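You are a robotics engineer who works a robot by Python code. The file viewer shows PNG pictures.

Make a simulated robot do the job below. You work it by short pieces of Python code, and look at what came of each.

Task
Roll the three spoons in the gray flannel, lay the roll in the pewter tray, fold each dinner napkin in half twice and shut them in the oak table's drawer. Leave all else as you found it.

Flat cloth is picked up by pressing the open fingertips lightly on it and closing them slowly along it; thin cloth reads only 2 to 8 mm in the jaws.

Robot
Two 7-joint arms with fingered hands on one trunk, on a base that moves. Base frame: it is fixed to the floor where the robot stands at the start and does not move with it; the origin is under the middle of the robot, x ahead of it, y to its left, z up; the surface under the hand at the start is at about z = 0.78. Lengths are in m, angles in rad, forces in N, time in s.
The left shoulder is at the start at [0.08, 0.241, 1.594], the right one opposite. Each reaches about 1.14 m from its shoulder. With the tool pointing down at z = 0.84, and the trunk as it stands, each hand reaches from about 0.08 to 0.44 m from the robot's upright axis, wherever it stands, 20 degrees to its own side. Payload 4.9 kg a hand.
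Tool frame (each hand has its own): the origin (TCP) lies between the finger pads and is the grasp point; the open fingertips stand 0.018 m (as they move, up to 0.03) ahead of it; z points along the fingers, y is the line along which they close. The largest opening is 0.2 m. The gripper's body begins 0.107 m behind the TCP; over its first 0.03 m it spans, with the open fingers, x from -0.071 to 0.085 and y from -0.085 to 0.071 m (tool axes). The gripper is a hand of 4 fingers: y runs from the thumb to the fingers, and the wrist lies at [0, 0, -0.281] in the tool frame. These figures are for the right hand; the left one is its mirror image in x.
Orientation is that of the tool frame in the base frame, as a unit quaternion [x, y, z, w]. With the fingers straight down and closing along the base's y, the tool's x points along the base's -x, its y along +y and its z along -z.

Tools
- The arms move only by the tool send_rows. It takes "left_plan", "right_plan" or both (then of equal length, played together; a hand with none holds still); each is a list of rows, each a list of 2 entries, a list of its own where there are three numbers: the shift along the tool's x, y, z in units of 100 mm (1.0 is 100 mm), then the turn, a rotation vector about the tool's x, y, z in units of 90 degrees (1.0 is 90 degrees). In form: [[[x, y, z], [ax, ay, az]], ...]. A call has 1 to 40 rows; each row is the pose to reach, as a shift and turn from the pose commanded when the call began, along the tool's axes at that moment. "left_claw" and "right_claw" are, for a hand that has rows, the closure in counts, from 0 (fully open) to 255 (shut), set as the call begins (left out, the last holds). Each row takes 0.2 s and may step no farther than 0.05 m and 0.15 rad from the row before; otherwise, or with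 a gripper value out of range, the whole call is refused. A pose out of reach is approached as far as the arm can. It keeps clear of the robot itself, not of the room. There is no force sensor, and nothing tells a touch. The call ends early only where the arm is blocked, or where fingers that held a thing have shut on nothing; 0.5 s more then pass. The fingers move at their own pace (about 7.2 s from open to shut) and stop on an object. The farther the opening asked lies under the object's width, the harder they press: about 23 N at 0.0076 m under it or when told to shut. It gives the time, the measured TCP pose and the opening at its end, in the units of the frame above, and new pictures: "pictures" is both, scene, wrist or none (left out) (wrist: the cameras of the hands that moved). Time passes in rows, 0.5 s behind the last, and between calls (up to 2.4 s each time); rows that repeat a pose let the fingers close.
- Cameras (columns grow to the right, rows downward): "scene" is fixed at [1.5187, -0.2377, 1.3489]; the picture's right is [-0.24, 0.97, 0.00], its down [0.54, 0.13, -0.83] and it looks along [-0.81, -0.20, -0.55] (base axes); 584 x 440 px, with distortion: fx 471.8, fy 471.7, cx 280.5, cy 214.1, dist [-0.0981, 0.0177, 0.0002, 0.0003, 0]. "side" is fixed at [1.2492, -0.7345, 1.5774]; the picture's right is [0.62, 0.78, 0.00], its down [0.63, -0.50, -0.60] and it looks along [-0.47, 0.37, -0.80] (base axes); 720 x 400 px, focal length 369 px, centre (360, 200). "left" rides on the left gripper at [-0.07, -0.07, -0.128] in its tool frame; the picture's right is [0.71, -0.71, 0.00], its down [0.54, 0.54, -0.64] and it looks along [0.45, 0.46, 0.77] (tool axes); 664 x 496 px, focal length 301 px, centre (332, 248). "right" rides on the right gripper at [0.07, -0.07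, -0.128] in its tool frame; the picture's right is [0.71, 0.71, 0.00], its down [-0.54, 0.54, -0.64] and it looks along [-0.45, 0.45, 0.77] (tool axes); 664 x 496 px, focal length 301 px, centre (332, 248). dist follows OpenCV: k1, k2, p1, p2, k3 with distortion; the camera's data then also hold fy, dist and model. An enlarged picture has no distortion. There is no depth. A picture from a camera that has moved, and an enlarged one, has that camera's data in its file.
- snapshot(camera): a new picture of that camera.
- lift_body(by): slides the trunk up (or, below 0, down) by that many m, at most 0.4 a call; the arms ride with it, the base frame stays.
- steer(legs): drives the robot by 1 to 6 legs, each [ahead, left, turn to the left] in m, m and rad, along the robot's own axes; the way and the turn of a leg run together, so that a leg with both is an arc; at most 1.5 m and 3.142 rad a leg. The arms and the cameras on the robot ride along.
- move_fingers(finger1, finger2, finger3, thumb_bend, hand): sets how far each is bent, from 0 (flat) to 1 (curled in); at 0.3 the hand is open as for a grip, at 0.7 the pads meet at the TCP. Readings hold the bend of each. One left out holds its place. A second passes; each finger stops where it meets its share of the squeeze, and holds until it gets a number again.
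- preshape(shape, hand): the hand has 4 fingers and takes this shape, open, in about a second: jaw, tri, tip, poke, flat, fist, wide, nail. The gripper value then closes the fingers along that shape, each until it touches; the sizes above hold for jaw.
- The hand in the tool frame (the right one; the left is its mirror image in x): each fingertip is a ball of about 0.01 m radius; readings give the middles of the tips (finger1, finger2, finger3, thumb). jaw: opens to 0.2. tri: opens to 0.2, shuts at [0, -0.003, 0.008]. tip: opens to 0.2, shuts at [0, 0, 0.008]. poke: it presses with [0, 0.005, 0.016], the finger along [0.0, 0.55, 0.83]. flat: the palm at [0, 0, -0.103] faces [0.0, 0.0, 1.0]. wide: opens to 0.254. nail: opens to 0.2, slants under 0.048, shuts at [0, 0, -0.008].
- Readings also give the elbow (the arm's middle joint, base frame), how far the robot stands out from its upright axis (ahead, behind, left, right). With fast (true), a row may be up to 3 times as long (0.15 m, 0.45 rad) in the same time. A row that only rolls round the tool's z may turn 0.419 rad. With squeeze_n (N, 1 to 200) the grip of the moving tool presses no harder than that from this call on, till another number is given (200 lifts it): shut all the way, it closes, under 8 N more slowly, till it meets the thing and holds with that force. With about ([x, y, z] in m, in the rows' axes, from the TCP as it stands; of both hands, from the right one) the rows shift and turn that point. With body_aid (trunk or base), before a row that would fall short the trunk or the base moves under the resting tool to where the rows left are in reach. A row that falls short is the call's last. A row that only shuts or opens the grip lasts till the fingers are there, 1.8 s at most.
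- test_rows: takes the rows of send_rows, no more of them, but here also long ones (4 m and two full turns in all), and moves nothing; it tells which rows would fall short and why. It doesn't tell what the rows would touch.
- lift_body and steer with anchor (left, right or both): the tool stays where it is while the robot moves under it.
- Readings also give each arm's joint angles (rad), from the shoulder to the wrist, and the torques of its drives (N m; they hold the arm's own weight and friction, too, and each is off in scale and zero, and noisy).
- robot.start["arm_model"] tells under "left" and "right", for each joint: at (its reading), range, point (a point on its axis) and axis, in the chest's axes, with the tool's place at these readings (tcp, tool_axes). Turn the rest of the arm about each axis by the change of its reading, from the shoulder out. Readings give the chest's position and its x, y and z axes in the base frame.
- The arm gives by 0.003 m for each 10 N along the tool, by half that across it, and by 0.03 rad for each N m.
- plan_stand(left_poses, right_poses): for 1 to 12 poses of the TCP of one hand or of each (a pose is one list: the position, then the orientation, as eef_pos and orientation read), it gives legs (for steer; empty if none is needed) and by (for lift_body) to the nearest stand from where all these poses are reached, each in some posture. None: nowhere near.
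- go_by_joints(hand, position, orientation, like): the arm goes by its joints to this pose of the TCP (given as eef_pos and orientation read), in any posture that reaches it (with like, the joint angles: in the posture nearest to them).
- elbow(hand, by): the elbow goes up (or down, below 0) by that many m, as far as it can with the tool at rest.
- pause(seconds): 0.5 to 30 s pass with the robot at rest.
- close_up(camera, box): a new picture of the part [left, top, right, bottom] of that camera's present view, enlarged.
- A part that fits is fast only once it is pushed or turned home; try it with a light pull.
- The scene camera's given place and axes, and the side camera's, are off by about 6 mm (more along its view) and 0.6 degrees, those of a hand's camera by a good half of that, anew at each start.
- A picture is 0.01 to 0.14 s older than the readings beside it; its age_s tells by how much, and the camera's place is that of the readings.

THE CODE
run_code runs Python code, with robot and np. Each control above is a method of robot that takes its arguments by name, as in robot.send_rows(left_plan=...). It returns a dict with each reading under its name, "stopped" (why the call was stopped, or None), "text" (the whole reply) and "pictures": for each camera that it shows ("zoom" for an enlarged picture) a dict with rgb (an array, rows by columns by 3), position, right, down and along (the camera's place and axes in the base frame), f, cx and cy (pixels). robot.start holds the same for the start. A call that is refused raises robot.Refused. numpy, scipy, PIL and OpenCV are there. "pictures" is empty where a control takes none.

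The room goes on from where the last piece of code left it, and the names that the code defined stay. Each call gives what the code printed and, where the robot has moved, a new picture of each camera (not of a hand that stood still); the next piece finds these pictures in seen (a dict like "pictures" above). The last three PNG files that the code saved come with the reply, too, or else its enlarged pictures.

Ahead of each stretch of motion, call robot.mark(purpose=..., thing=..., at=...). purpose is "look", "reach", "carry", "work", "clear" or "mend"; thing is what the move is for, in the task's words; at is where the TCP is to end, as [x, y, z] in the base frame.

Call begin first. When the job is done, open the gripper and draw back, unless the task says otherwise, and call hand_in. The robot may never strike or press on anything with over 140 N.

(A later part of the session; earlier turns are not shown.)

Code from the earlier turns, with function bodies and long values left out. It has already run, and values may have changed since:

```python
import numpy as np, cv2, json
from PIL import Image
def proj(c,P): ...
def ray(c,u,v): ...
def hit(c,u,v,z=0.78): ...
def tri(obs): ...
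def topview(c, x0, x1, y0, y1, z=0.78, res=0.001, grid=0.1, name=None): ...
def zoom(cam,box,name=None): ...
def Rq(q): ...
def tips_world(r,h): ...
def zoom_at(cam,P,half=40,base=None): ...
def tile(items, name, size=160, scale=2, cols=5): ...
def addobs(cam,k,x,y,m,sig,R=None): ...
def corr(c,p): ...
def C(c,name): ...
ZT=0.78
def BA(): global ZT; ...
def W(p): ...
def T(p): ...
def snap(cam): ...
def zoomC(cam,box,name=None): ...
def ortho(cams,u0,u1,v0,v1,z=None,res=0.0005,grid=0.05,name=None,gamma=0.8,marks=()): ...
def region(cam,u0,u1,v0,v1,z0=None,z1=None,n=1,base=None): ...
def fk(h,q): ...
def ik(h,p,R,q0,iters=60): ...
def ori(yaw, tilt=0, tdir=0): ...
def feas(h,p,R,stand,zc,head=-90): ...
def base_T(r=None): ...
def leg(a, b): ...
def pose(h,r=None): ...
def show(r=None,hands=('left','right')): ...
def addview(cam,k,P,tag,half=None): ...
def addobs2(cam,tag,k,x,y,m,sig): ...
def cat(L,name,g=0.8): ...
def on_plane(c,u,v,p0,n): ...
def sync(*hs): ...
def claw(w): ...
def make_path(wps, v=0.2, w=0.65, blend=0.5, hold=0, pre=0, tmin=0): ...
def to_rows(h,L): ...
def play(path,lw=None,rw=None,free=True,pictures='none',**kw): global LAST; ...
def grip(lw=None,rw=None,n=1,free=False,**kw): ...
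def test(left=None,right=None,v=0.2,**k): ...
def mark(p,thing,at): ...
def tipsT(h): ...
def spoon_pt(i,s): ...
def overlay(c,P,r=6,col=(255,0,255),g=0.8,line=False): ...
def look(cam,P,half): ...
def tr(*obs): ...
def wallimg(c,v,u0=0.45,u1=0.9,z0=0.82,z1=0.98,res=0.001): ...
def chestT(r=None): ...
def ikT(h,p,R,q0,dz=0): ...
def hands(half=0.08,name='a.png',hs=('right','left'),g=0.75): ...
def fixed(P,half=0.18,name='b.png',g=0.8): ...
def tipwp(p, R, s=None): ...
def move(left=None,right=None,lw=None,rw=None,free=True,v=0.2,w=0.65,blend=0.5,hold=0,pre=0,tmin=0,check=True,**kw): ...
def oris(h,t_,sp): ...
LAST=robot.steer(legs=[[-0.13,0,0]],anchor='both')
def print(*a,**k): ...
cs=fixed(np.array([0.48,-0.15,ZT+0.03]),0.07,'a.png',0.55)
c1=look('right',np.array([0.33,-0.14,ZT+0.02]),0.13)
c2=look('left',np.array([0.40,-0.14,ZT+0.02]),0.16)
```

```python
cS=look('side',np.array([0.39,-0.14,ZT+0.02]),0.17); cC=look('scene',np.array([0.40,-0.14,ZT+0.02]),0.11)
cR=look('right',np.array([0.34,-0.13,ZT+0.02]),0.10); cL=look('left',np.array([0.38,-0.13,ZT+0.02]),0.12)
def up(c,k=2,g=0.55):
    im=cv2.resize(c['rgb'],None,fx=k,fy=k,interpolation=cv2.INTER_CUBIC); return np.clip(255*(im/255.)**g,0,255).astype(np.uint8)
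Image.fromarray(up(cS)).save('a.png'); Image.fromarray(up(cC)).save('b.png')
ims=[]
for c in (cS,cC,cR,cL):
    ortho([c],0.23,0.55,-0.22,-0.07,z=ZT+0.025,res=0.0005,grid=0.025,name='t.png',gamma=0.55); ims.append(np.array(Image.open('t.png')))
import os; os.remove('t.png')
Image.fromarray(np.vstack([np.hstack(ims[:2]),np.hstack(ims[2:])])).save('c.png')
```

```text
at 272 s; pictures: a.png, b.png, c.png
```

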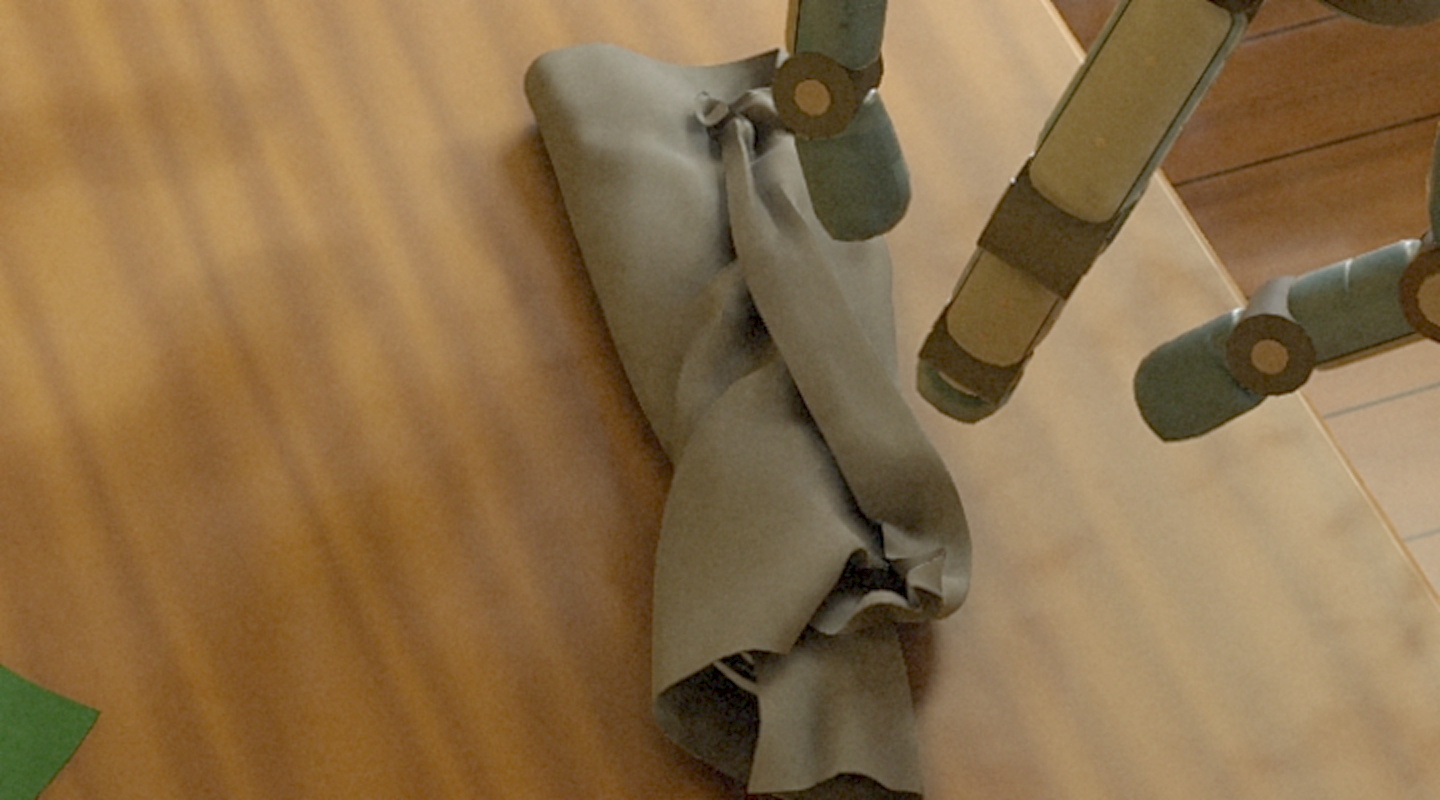

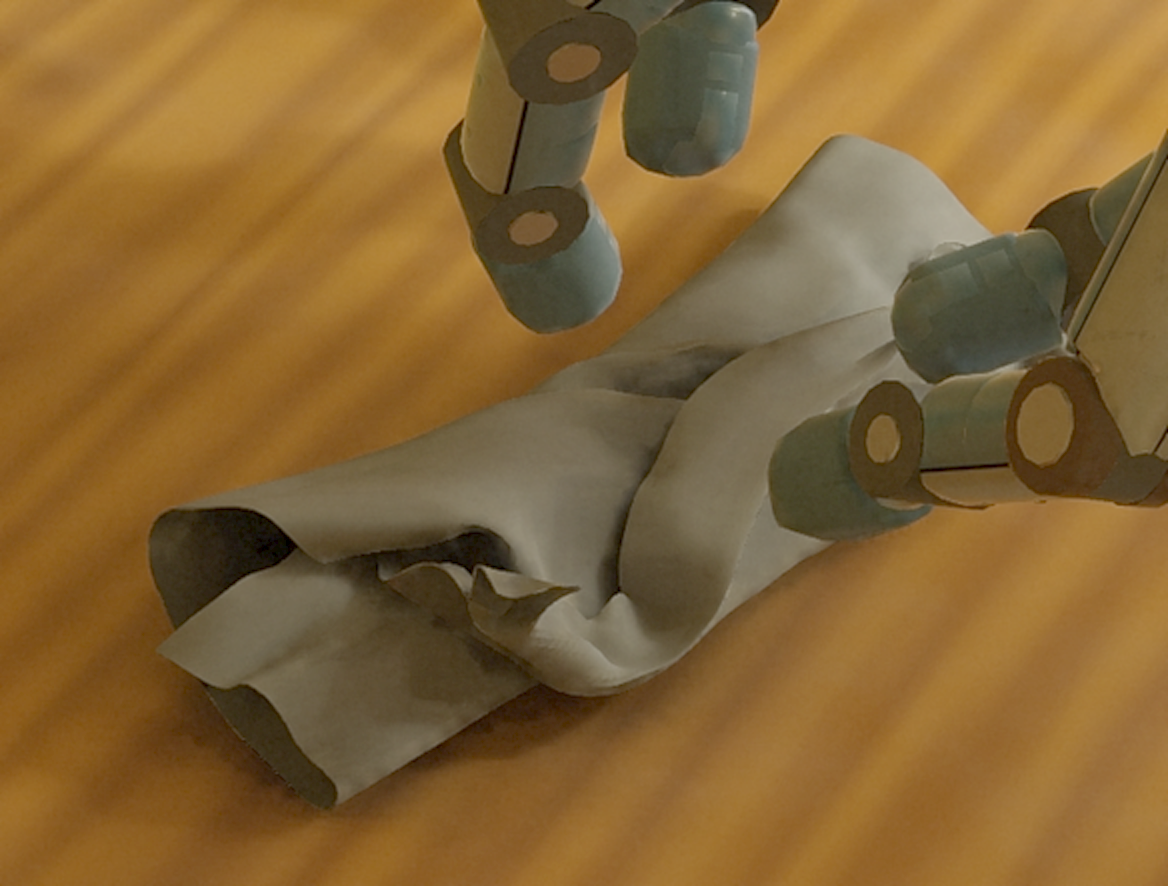

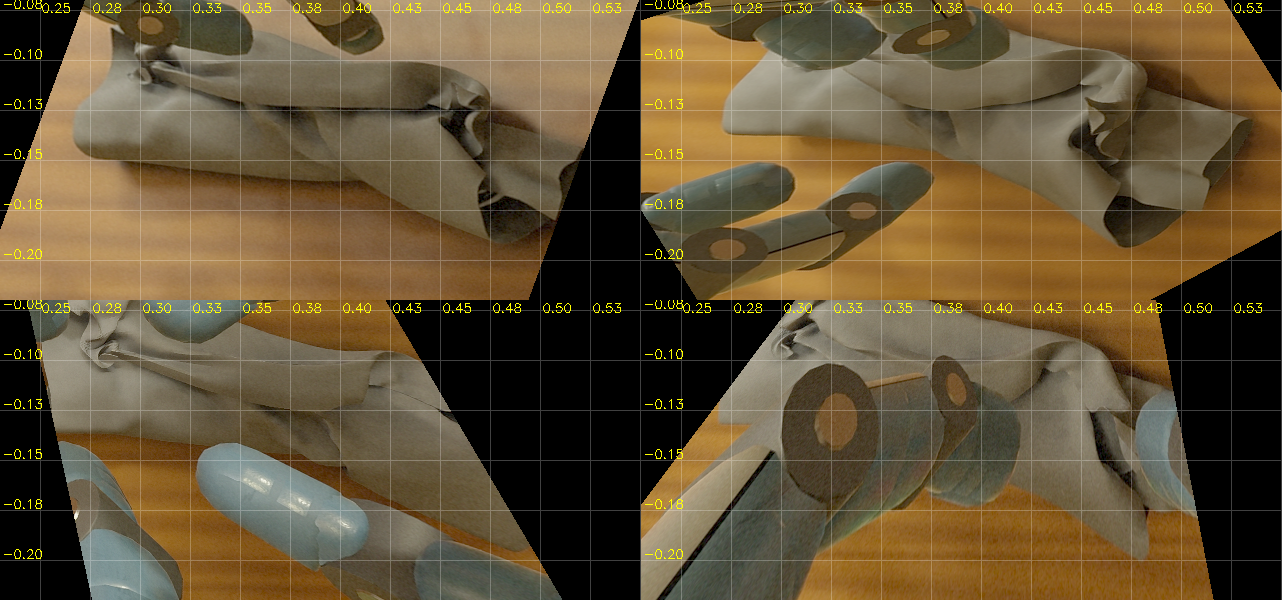

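```python
cL1=look('left',np.array([0.32,-0.09,ZT+0.02]),0.06); cL2=look('left',np.array([0.42,-0.11,ZT+0.02]),0.06)
cR1=look('right',np.array([0.29,-0.095,ZT+0.02]),0.05); cR2=look('right',np.array([0.40,-0.12,ZT+0.02]),0.055)
import cv2
def enh(c):
    lab=cv2.cvtColor(c['rgb'],cv2.COLOR_RGB2LAB); lab[...,0]=cv2.createCLAHE(2.5,(3,3)).apply(cv2.GaussianBlur(lab[...,0],(0,0),0.8)); return cv2.cvtColor(lab,cv2.COLOR_LAB2RGB)
cat([enh(cL1),enh(cL2)],'a.png',0.8); cat([enh(cR1),enh(cR2)],'b.png',0.8)
```

```text
a.png [(496, 664), (496, 664)]
b.png [(496, 664), (496, 664)]
at 272 s; pictures: a.png, b.png
```

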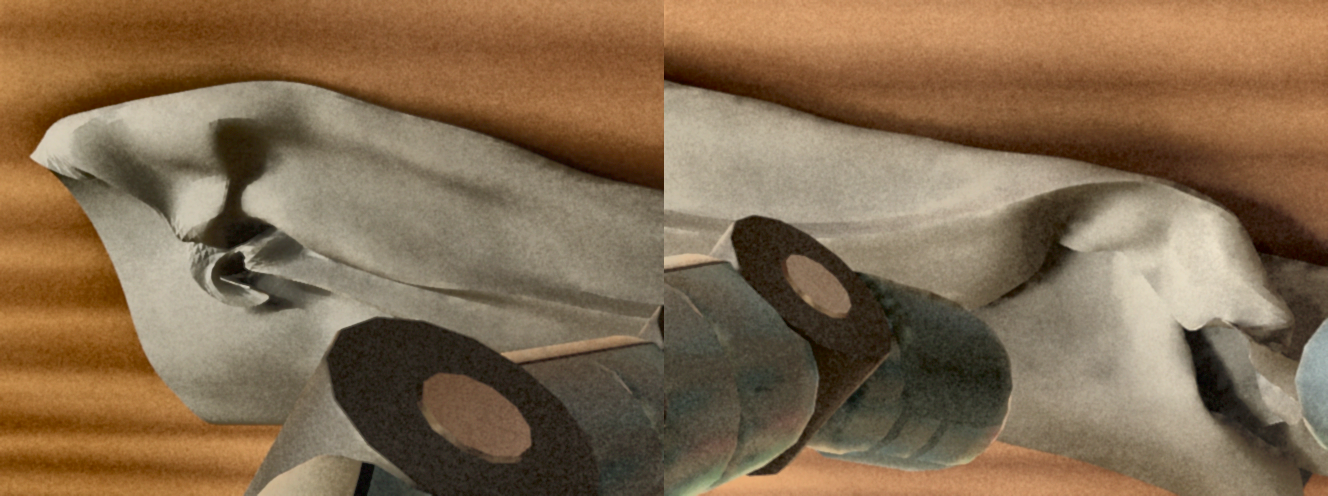

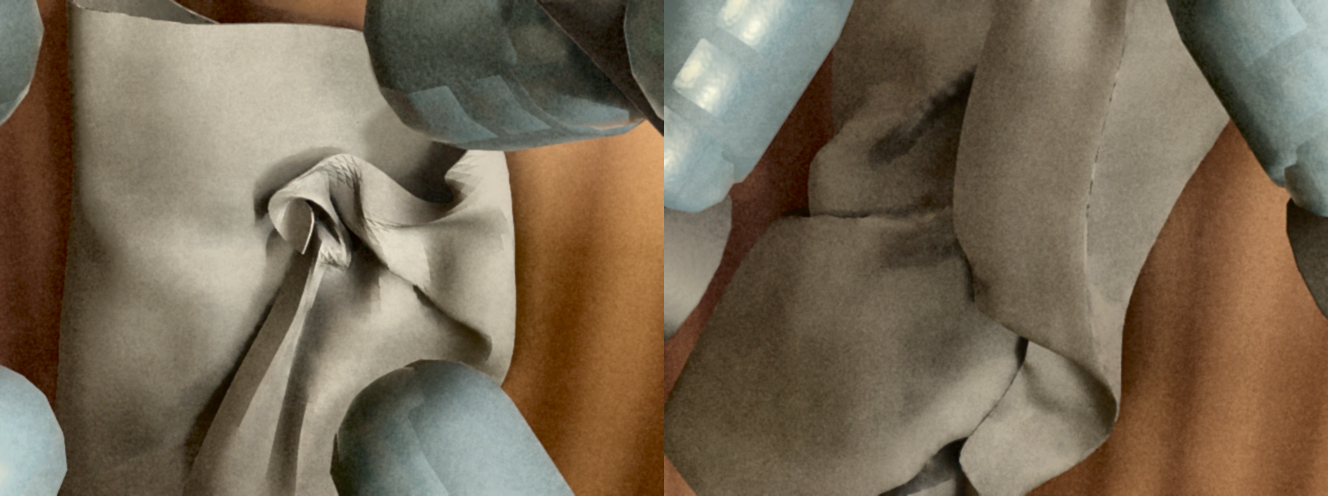

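```python
print('crumple'); Pc=tr((cS,712/2,107/2),(cR1,300,215),(cL1,228,280))
print('crumple top'); tr((cR1,340,160),(cL1,195,250))
print('rear fold tip'); tr((cS,780/2,50/2),(cL1,30,158))
print('front top -u'); tr((cS,535/2,70/2),(cR1,75,5),(cL1,203,421),(cC,838/2,137/2))
print('band end'); tr((cS,885/2,525/2),(cC,620/2,595/2),(cL2,1060-664,243),(cR2,1028-664,340))
print('left crumple tip'); tr((cS,945/2,552/2),(cC,578/2,588/2))
print('front top +u'); tr((cS,658/2,697/2),(cC,165/2,512/2))
print('inner corner'); tr((cS,751/2,792/2),(cC,160/2,651/2))
print('twist'); tr((cS,780/2,360/2),(cC,685/2,400/2))
print(tipsT('right')-[0,0,ZT])
```

```text
crumple
[ 0.2897 -0.1028  0.0143] err 0.5
crumple top
[ 0.2829 -0.1001  0.0078] err 1.0
rear fold tip
[ 0.2729 -0.0776  0.0122] err 0.1
front top -u
[ 0.2608 -0.1395  0.0169] err 2.0
band end
[ 0.432  -0.1167  0.0118] err 1.9
left crumple tip
[ 0.4639 -0.1147  0.0336] err 0.1
front top +u
[ 0.4785 -0.1898  0.0304] err 0.7
inner corner
[ 0.5036 -0.1772  0.0197] err 0.2
twist
[ 0.3881 -0.1242  0.0272] err 0.8
[[ 0.21481681 -0.05739775  0.08878513]
 [ 0.26459376 -0.05831271  0.08897913]
 [ 0.26326269 -0.10234188  0.10966004]
 [ 0.21482491 -0.10230963  0.11009648]]
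at 272 s; pictures: none, as the robot has not moved
```

```python
Rg=ori(-146)
mark('reach','the roll (spoons in the gray flannel)',[0.44,-0.151,ZT+0.023])
move(left=[([0.441,-0.148,ZT+0.078],Rg,0.06)],lw=0.118,tmin=2.0)
move(left=[([0.44,-0.151,ZT+0.0235],Rg,0.07)],free=False)
print(tipsT('left')-[0,0,ZT])
fixed(np.array([0.44,-0.15,ZT+0.02]),0.11,'a.png',0.6)
hands(0.11,'b.png',hs=('left',),g=0.55)
```

```text
rows 10 err mm/deg {'left': ([0.1, -0.5, 0.5], np.float64(0.2))} w {'left': 0.1175}
rows 7 err mm/deg {'left': ([-0.7, 0.5, -1.2], np.float64(0.4))} w {'left': 0.1175}
[[ 0.40076054 -0.09427551  0.01307269]
 [ 0.38307058 -0.18872723  0.01421592]
 [ 0.47705885 -0.20733789  0.01404956]
 [ 0.49624955 -0.11259712  0.01399914]]
a.png [(443, 584), (400, 720)]
b.png [(496, 664)]
at 277 s; pictures: scene, left, side, a.png, b.png
```

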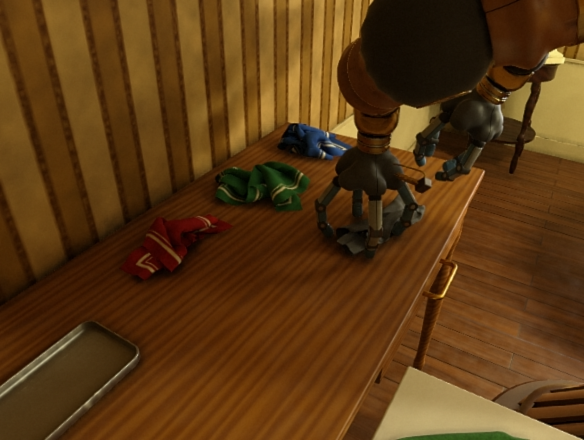

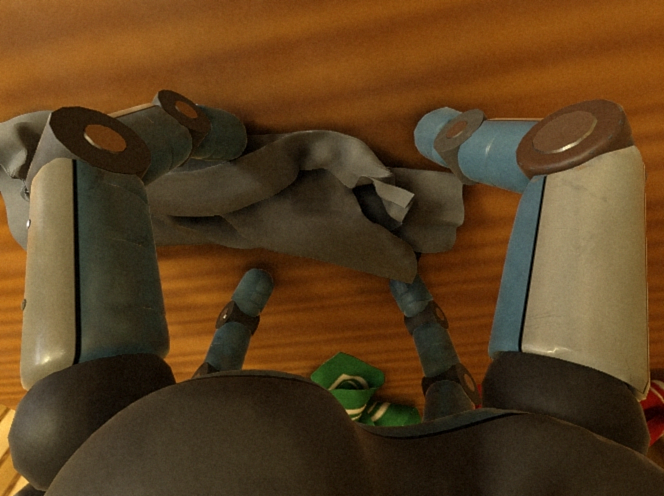

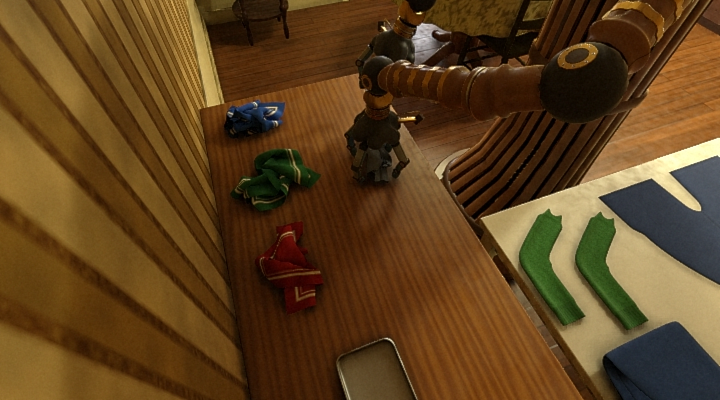

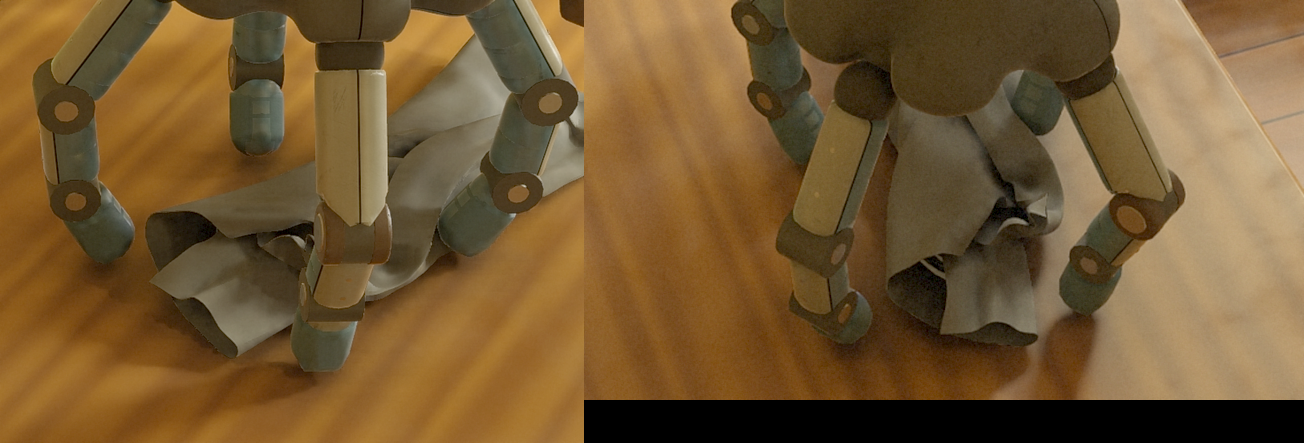

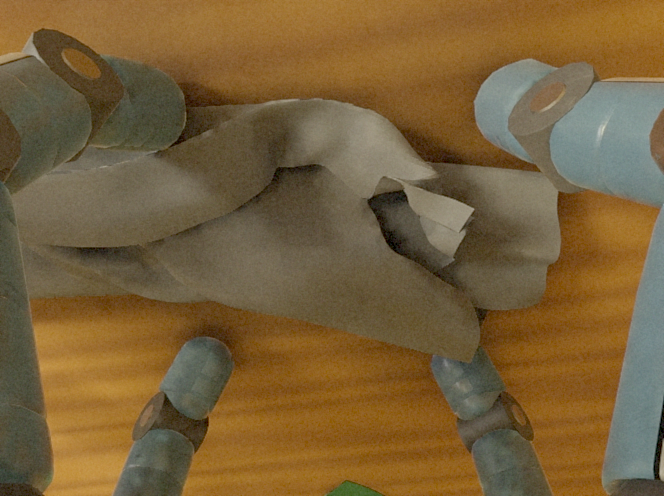

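```python
mark('reach','the roll (spoons in the gray flannel)',[0.44,-0.151,ZT+0.0235])
move(left=[([0.44,-0.151,ZT+0.0235],Rg)],lw=0.0,free=False,tmin=4.4,squeeze_n=14)
print(tipsT('left')-[0,0,ZT]); print({k:v for k,v in LAST.items() if 'bend' in k})
fixed(np.array([0.42,-0.15,ZT+0.02]),0.12,'a.png',0.6)
c1=look('right',np.array([0.34,-0.13,ZT+0.02]),0.12); c2=look('left',np.array([0.42,-0.14,ZT+0.02]),0.12)
cat([c1['rgb'],c2['rgb']],'b.png',0.55)
```

```text
rows 22 err mm/deg {'left': ([-0.2, 0.3, -0.5], np.float64(0.4))} w {'left': 0.0003}
[[ 0.43150705 -0.13928618  0.0138061 ]
 [ 0.42834084 -0.15913234  0.01331129]
 [ 0.44673733 -0.16266695  0.01212147]
 [ 0.45141197 -0.14361321  0.01391115]]
{'left_bend': [0.67, 0.68, 0.67, 0.7], 'right_bend': [0.6, 0.6, 0.6, 0.6]}
a.png [(443, 584), (400, 720)]
b.png [(496, 664), (496, 664)]
at 285 s; pictures: scene, left, side, a.png, b.png
```

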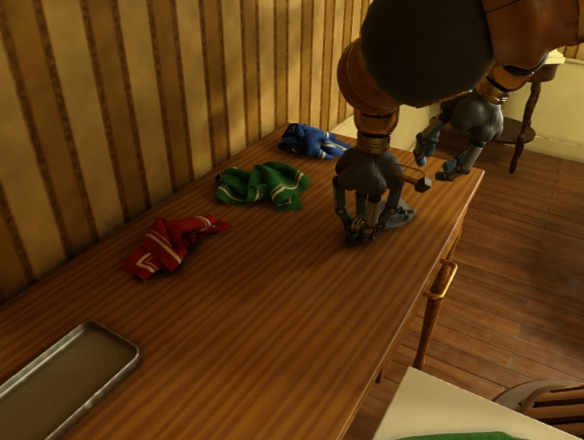

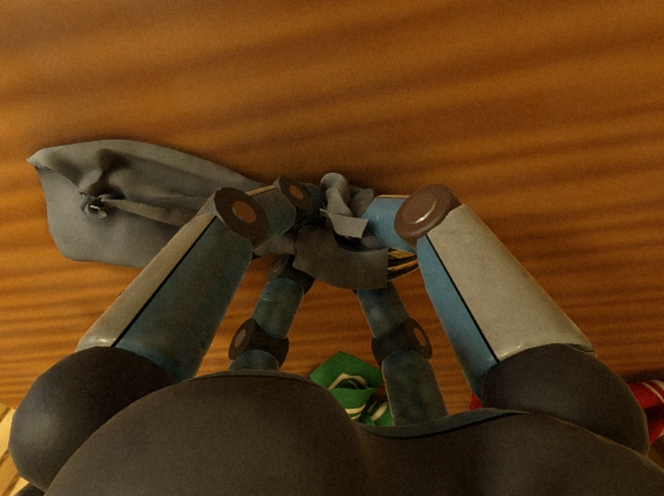

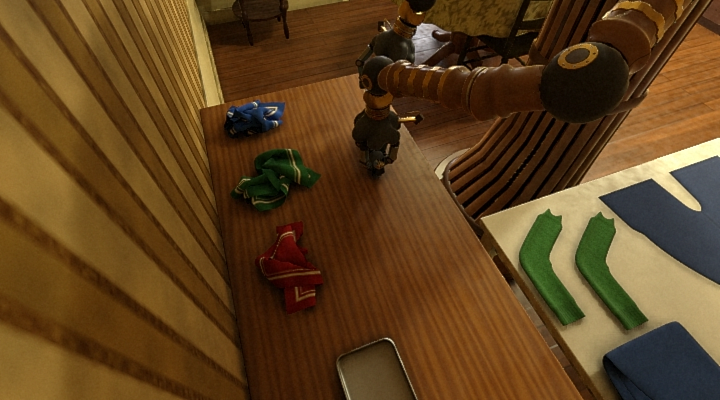

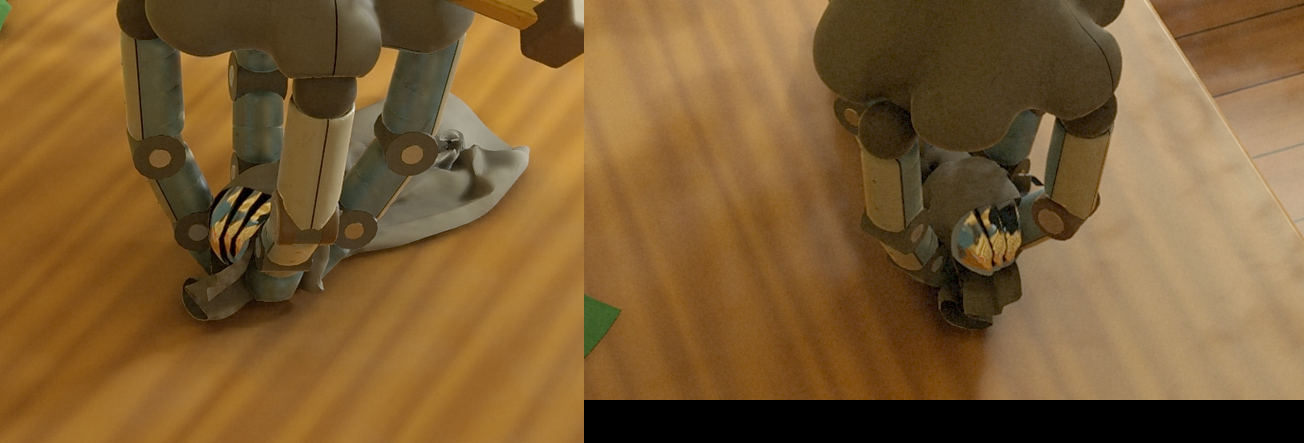

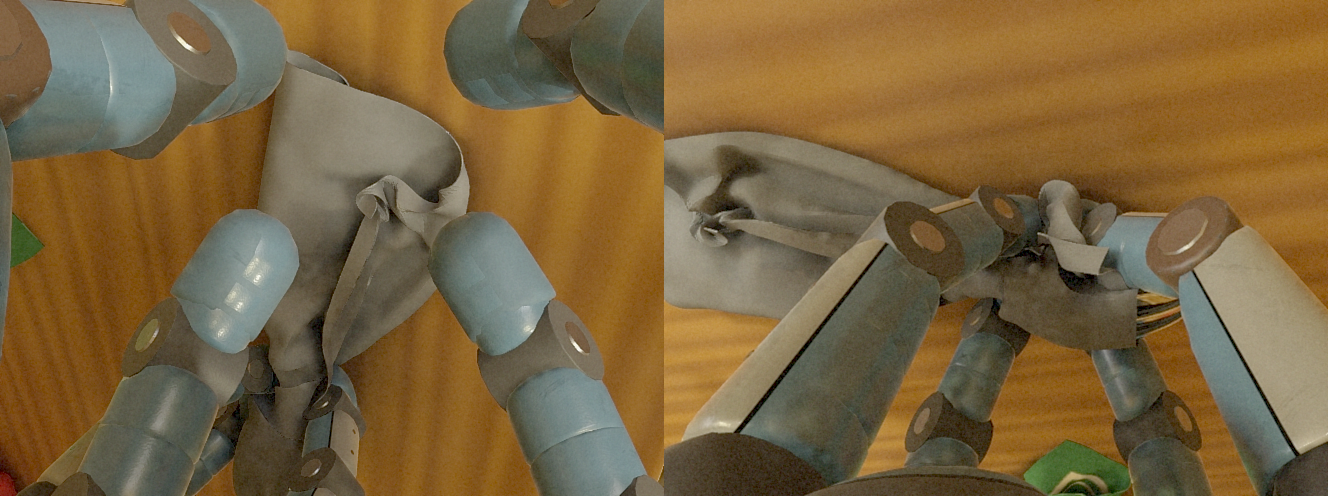

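```python
mark('mend','the roll (spoons in the gray flannel)',[0.45,-0.151,ZT+0.11])
move(left=[([0.447,-0.152,ZT+0.0225],Rg)],lw=0.085,free=False,tmin=3.2)
fixed(np.array([0.44,-0.15,ZT+0.02]),0.11,'c.png',0.6)
move(left=[([0.45,-0.145,ZT+0.075],Rg,0.08),([0.46,-0.12,ZT+0.115],Rg,0.1)])
fixed(np.array([0.42,-0.15,ZT+0.02]),0.11,'a.png',0.6)
c1=look('right',np.array([0.36,-0.13,ZT+0.02]),0.12); c2=look('left',np.array([0.42,-0.14,ZT+0.02]),0.13)
cat([c1['rgb'],c2['rgb']],'b.png',0.55)
```

```text
rows 16 err mm/deg {'left': ([-0.9, 0.0, -0.6], np.float64(0.4))} w {'left': 0.0735}
c.png [(443, 584), (400, 720)]
rows 9 err mm/deg {'left': ([-0.3, 0.6, -0.5], np.float64(0.4))} w {'left': 0.0843}
a.png [(443, 584), (400, 720)]
b.png [(496, 664), (496, 664)]
at 291 s; pictures: scene, left, side, c.png, a.png, b.png
```

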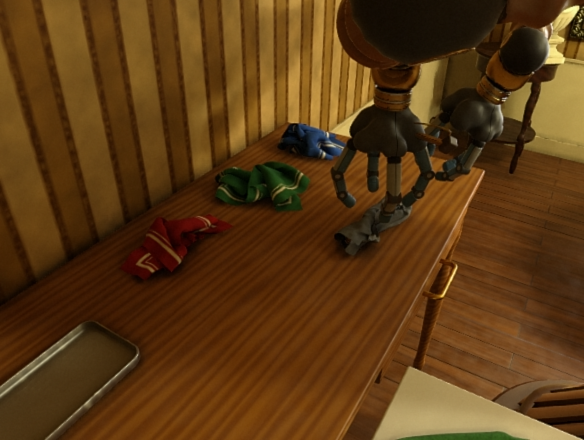

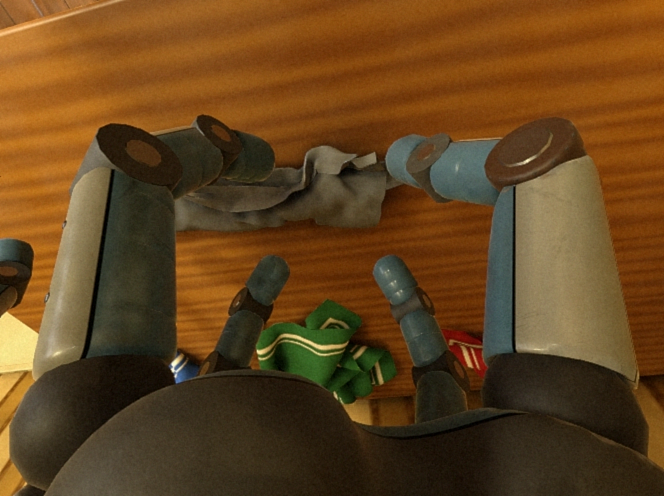

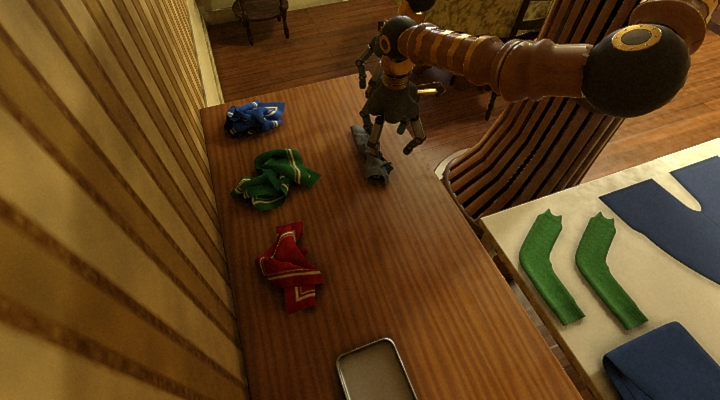

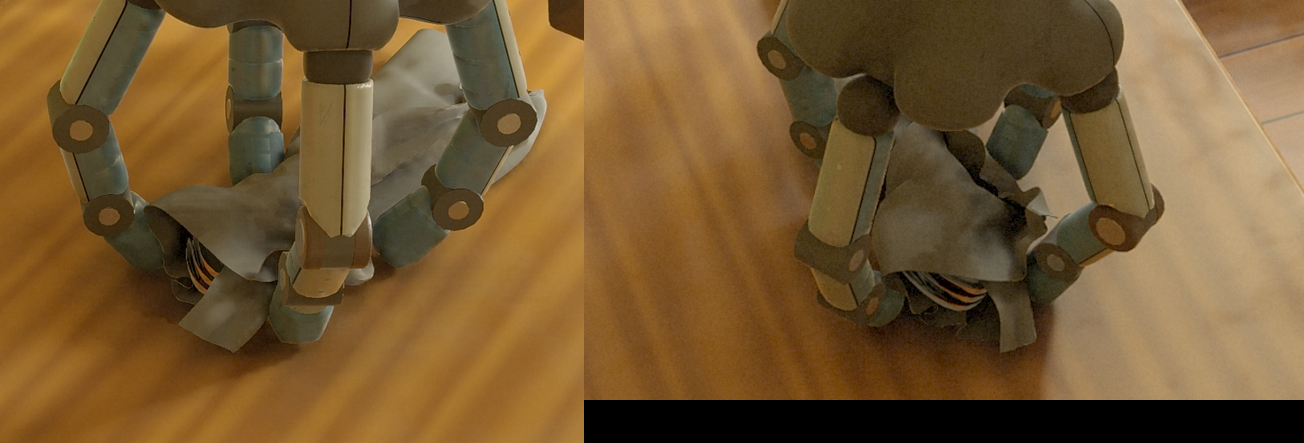

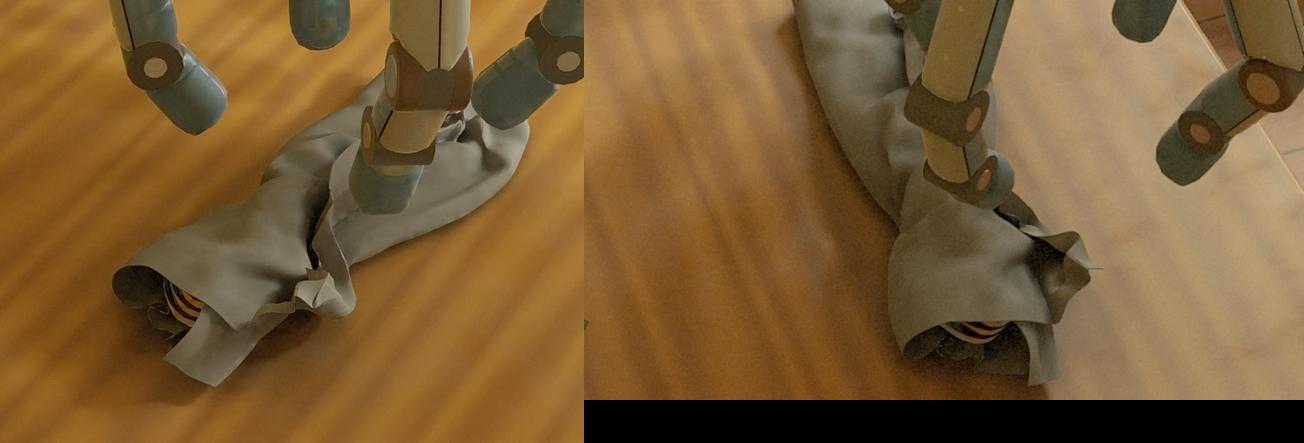

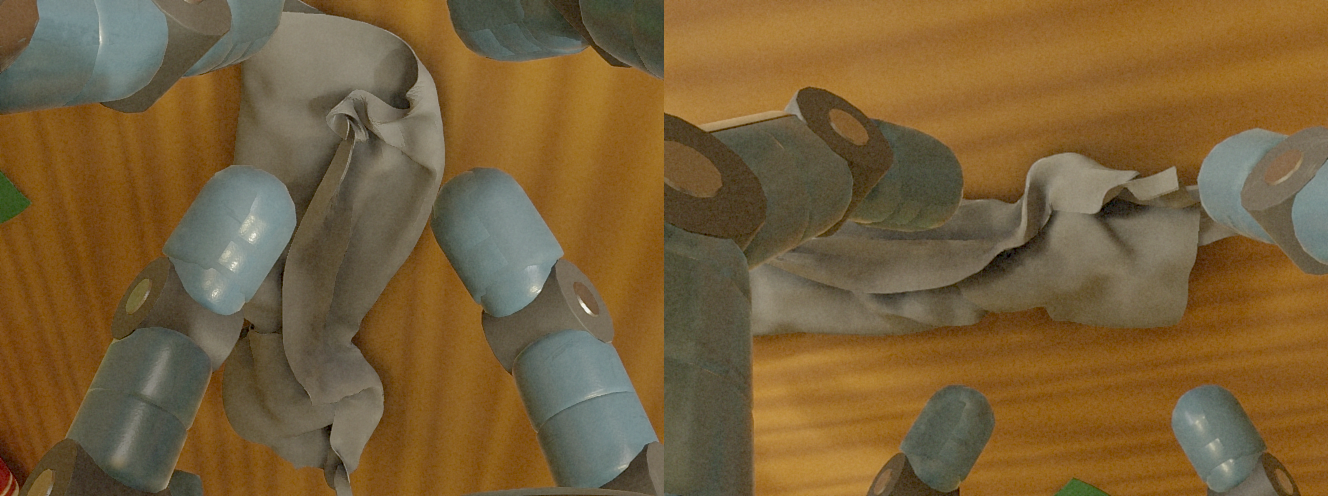

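```python
cS=look('side',np.array([0.37,-0.13,ZT+0.02]),0.19); cC=look('scene',np.array([0.39,-0.13,ZT+0.02]),0.11)
cR=look('right',np.array([0.34,-0.115,ZT+0.02]),0.085); cL=look('left',np.array([0.38,-0.12,ZT+0.02]),0.11)
cat([enh(cR),enh(cL)],'a.png',0.8); cat([enh(cC),enh(cS)],'b.png',0.8)
ims=[]
for c in (cS,cC,cR,cL):
    ortho([c],0.23,0.55,-0.21,-0.05,z=ZT+0.025,res=0.0005,grid=0.02,name='t.png',gamma=0.55); ims.append(np.array(Image.open('t.png')))
os.remove('t.png')
Image.fromarray(np.vstack([np.hstack(ims[:2]),np.hstack(ims[2:])])).save('c.png')
```

```text
a.png [(496, 664), (496, 664)]
b.png [(443, 584), (400, 720)]
at 291 s; pictures: a.png, b.png, c.png
```

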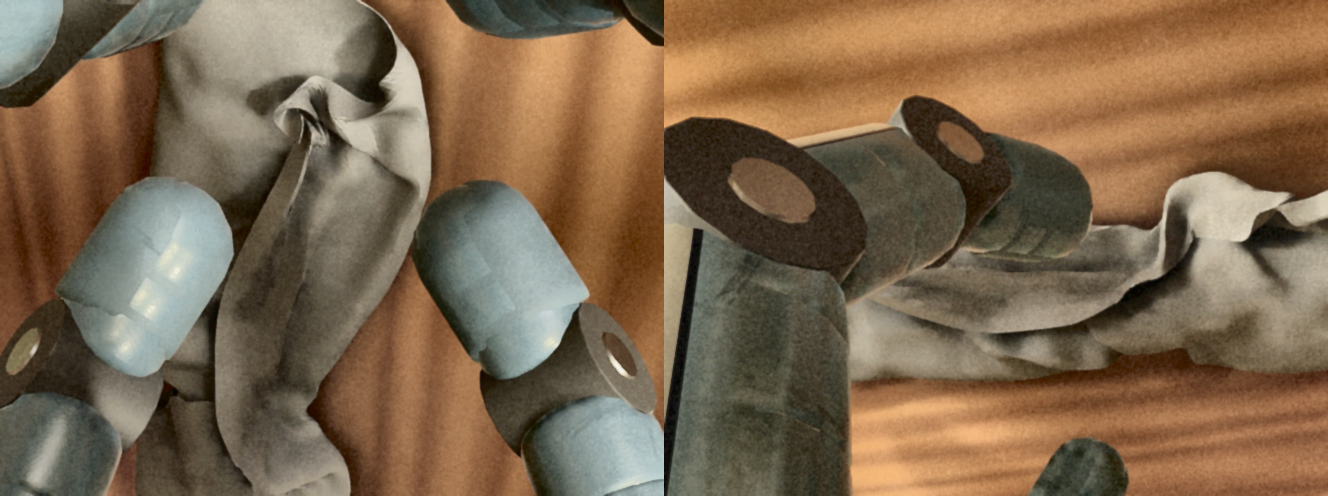

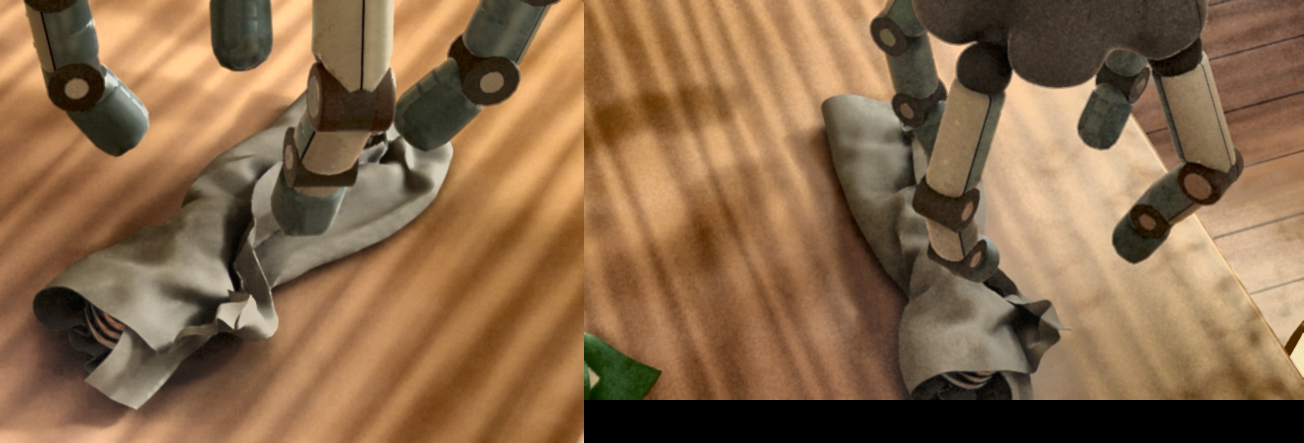

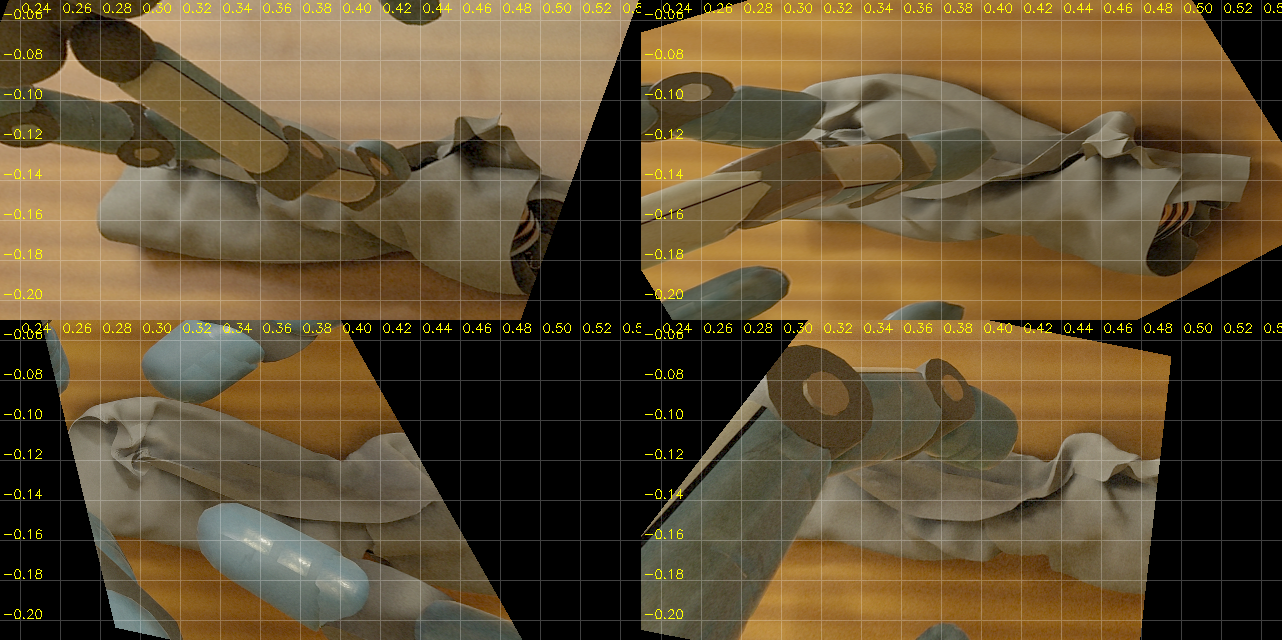

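```python
def curve(cA,A,cB,B,off=0):
    B=np.array(B,float)-[off,0]; s=np.linspace(0,len(B)-1,len(B)*15); Bi=np.c_[np.interp(s,range(len(B)),B[:,0]),np.interp(s,range(len(B)),B[:,1])]
    out=[]
    for a in A:
        best=min((tri([(cA,*a),(cB,*b)]) for b in Bi),key=lambda r:max(r[1])); p=T(best[0]); out.append(p); print(a,np.round(p-[0,0,ZT],4),round(max(best[1])*1000,1))
    return np.array(out)
E=curve(cR,[(298,142),(270,200),(240,255),(222,300),(215,370),(218,420),(235,470)],cL,[(875,300),(910,318),(950,330),(1000,333),(1050,326),(1090,315),(1130,288),(1160,265)],664)
tr((cR,300,115),(cC,378,140))
tr((cC,256,290),(cS,1045-584,300))
```

```text
(298, 142) [ 0.322  -0.1342  0.0059] 2.8
(270, 200) [ 0.3317 -0.1332  0.0187] 0.1
(240, 255) [ 0.3465 -0.1384  0.0264] 0.0
(222, 300) [ 0.3615 -0.1428  0.03  ] 0.0
(215, 370) [ 0.3782 -0.1403  0.0401] 0.1
(218, 420) [ 0.3852 -0.1344  0.0503] 0.0
(235, 470) [ 0.3768 -0.1188  0.0686] 0.1
[ 0.3059 -0.1257  0.0138] err 0.7
[ 0.4673 -0.115   0.0384] err 1.4
at 291 s; pictures: none, as the robot has not moved
```

```python
Rl=ori(-135,35,-90); P=np.array([0.457,-0.114,ZT+0.028])
mark('mend','tail of the gray flannel',P)
move(left=[tipwp(P-Rl[:,2]*0.04,Rl,0.08)],lw=0.046,tmin=1.6)
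move(left=[tipwp(P,Rl,0.06)],free=False)
print(tipsT('left')-[0,0,ZT])
fixed(np.array([0.45,-0.125,ZT+0.03]),0.075,'a.png',0.6)
c1=look('right',np.array([0.40,-0.12,ZT+0.02]),0.09); c2=look('left',np.array([0.45,-0.12,ZT+0.025]),0.08)
cat([c1['rgb'],c2['rgb']],'b.png',0.5)
```

```text
rows 8 err mm/deg {'left': ([-0.0, 0.5, -0.0], np.float64(0.4))} w {'left': 0.0459}
rows 6 err mm/deg {'left': ([0.3, -0.8, -0.3], np.float64(0.3))} w {'left': 0.0459}
[[ 0.43531924 -0.09637329  0.01444927]
 [ 0.43486792 -0.13309579  0.04041087]
 [ 0.47998505 -0.13289115  0.04124892]
 [ 0.48064849 -0.09518142  0.01435438]]
a.png [(443, 584), (400, 720)]
b.png [(496, 664), (496, 664)]
at 295 s; pictures: scene, left, side, a.png, b.png
```

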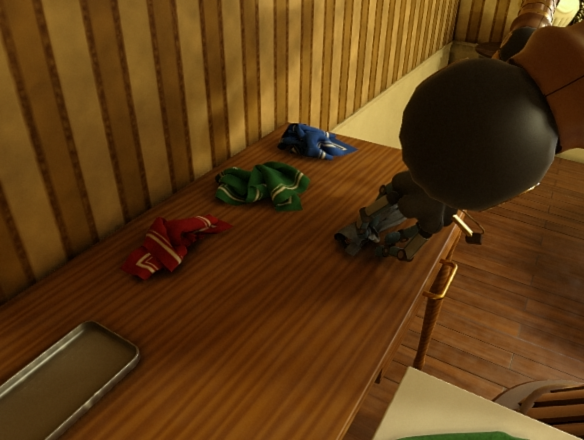

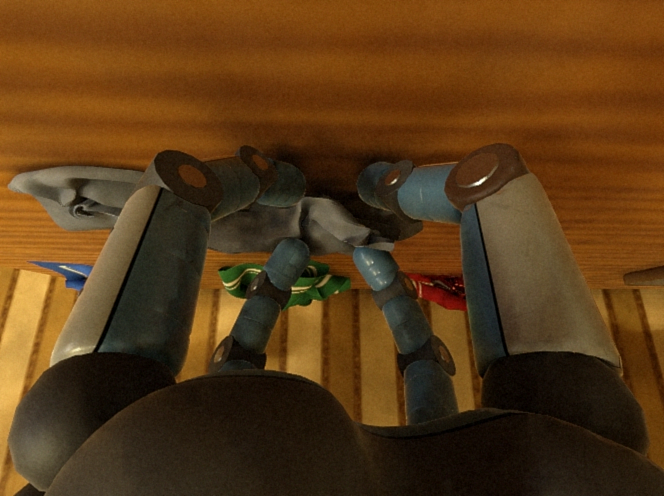

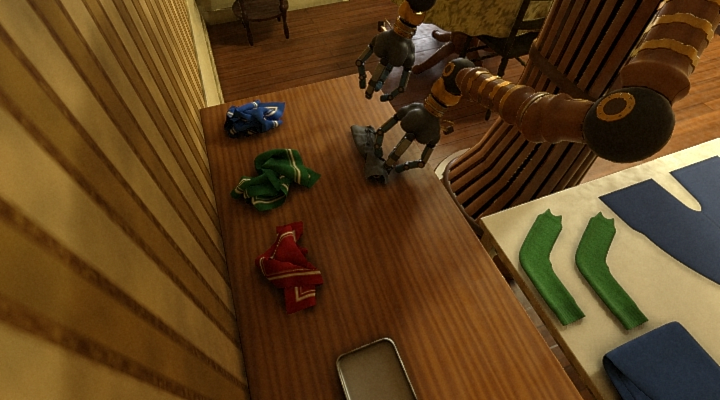

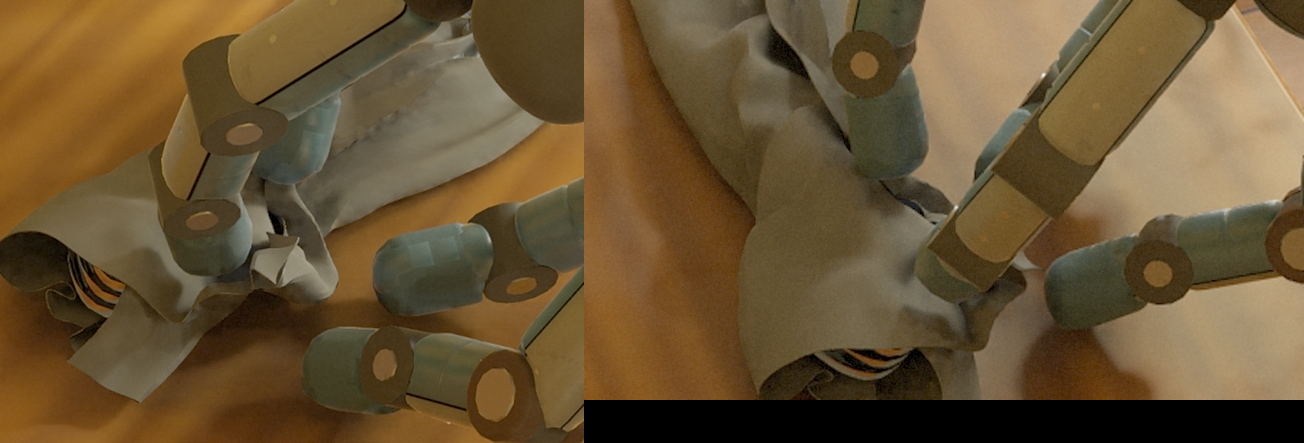

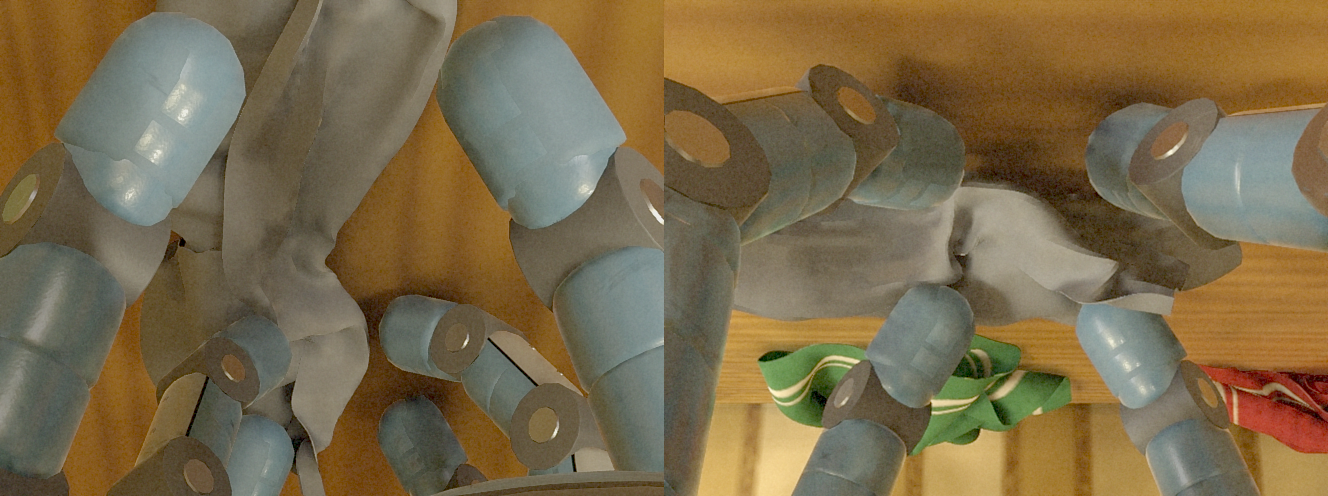

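```python
move(left=[tipwp([0.457,-0.113,ZT+0.0305],Rl,0.01)],lw=0.0,tmin=1.8,free=False,squeeze_n=12)
mark('mend','tail of the gray flannel',[0.465,-0.095,ZT+0.06])
move(left=[tipwp([0.466,-0.098,ZT+0.056],ori(-135,35,-100),0.04)])
fixed(np.array([0.41,-0.125,ZT+0.03]),0.11,'a.png',0.6)
c1=look('right',np.array([0.37,-0.12,ZT+0.02]),0.10); c2=look('left',np.array([0.40,-0.12,ZT+0.025]),0.12)
cat([c1['rgb'],c2['rgb']],'b.png',0.5)
```

```text
rows 9 err mm/deg {'left': ([0.2, -0.1, -0.4], np.float64(0.3))} w {'left': 0.0}
rows 7 err mm/deg {'left': ([0.2, -0.2, 0.6], np.float64(0.2))} w {'left': 0.0}
a.png [(443, 584), (400, 720)]
b.png [(496, 664), (496, 664)]
at 301 s; pictures: scene, left, side, a.png, b.png
```

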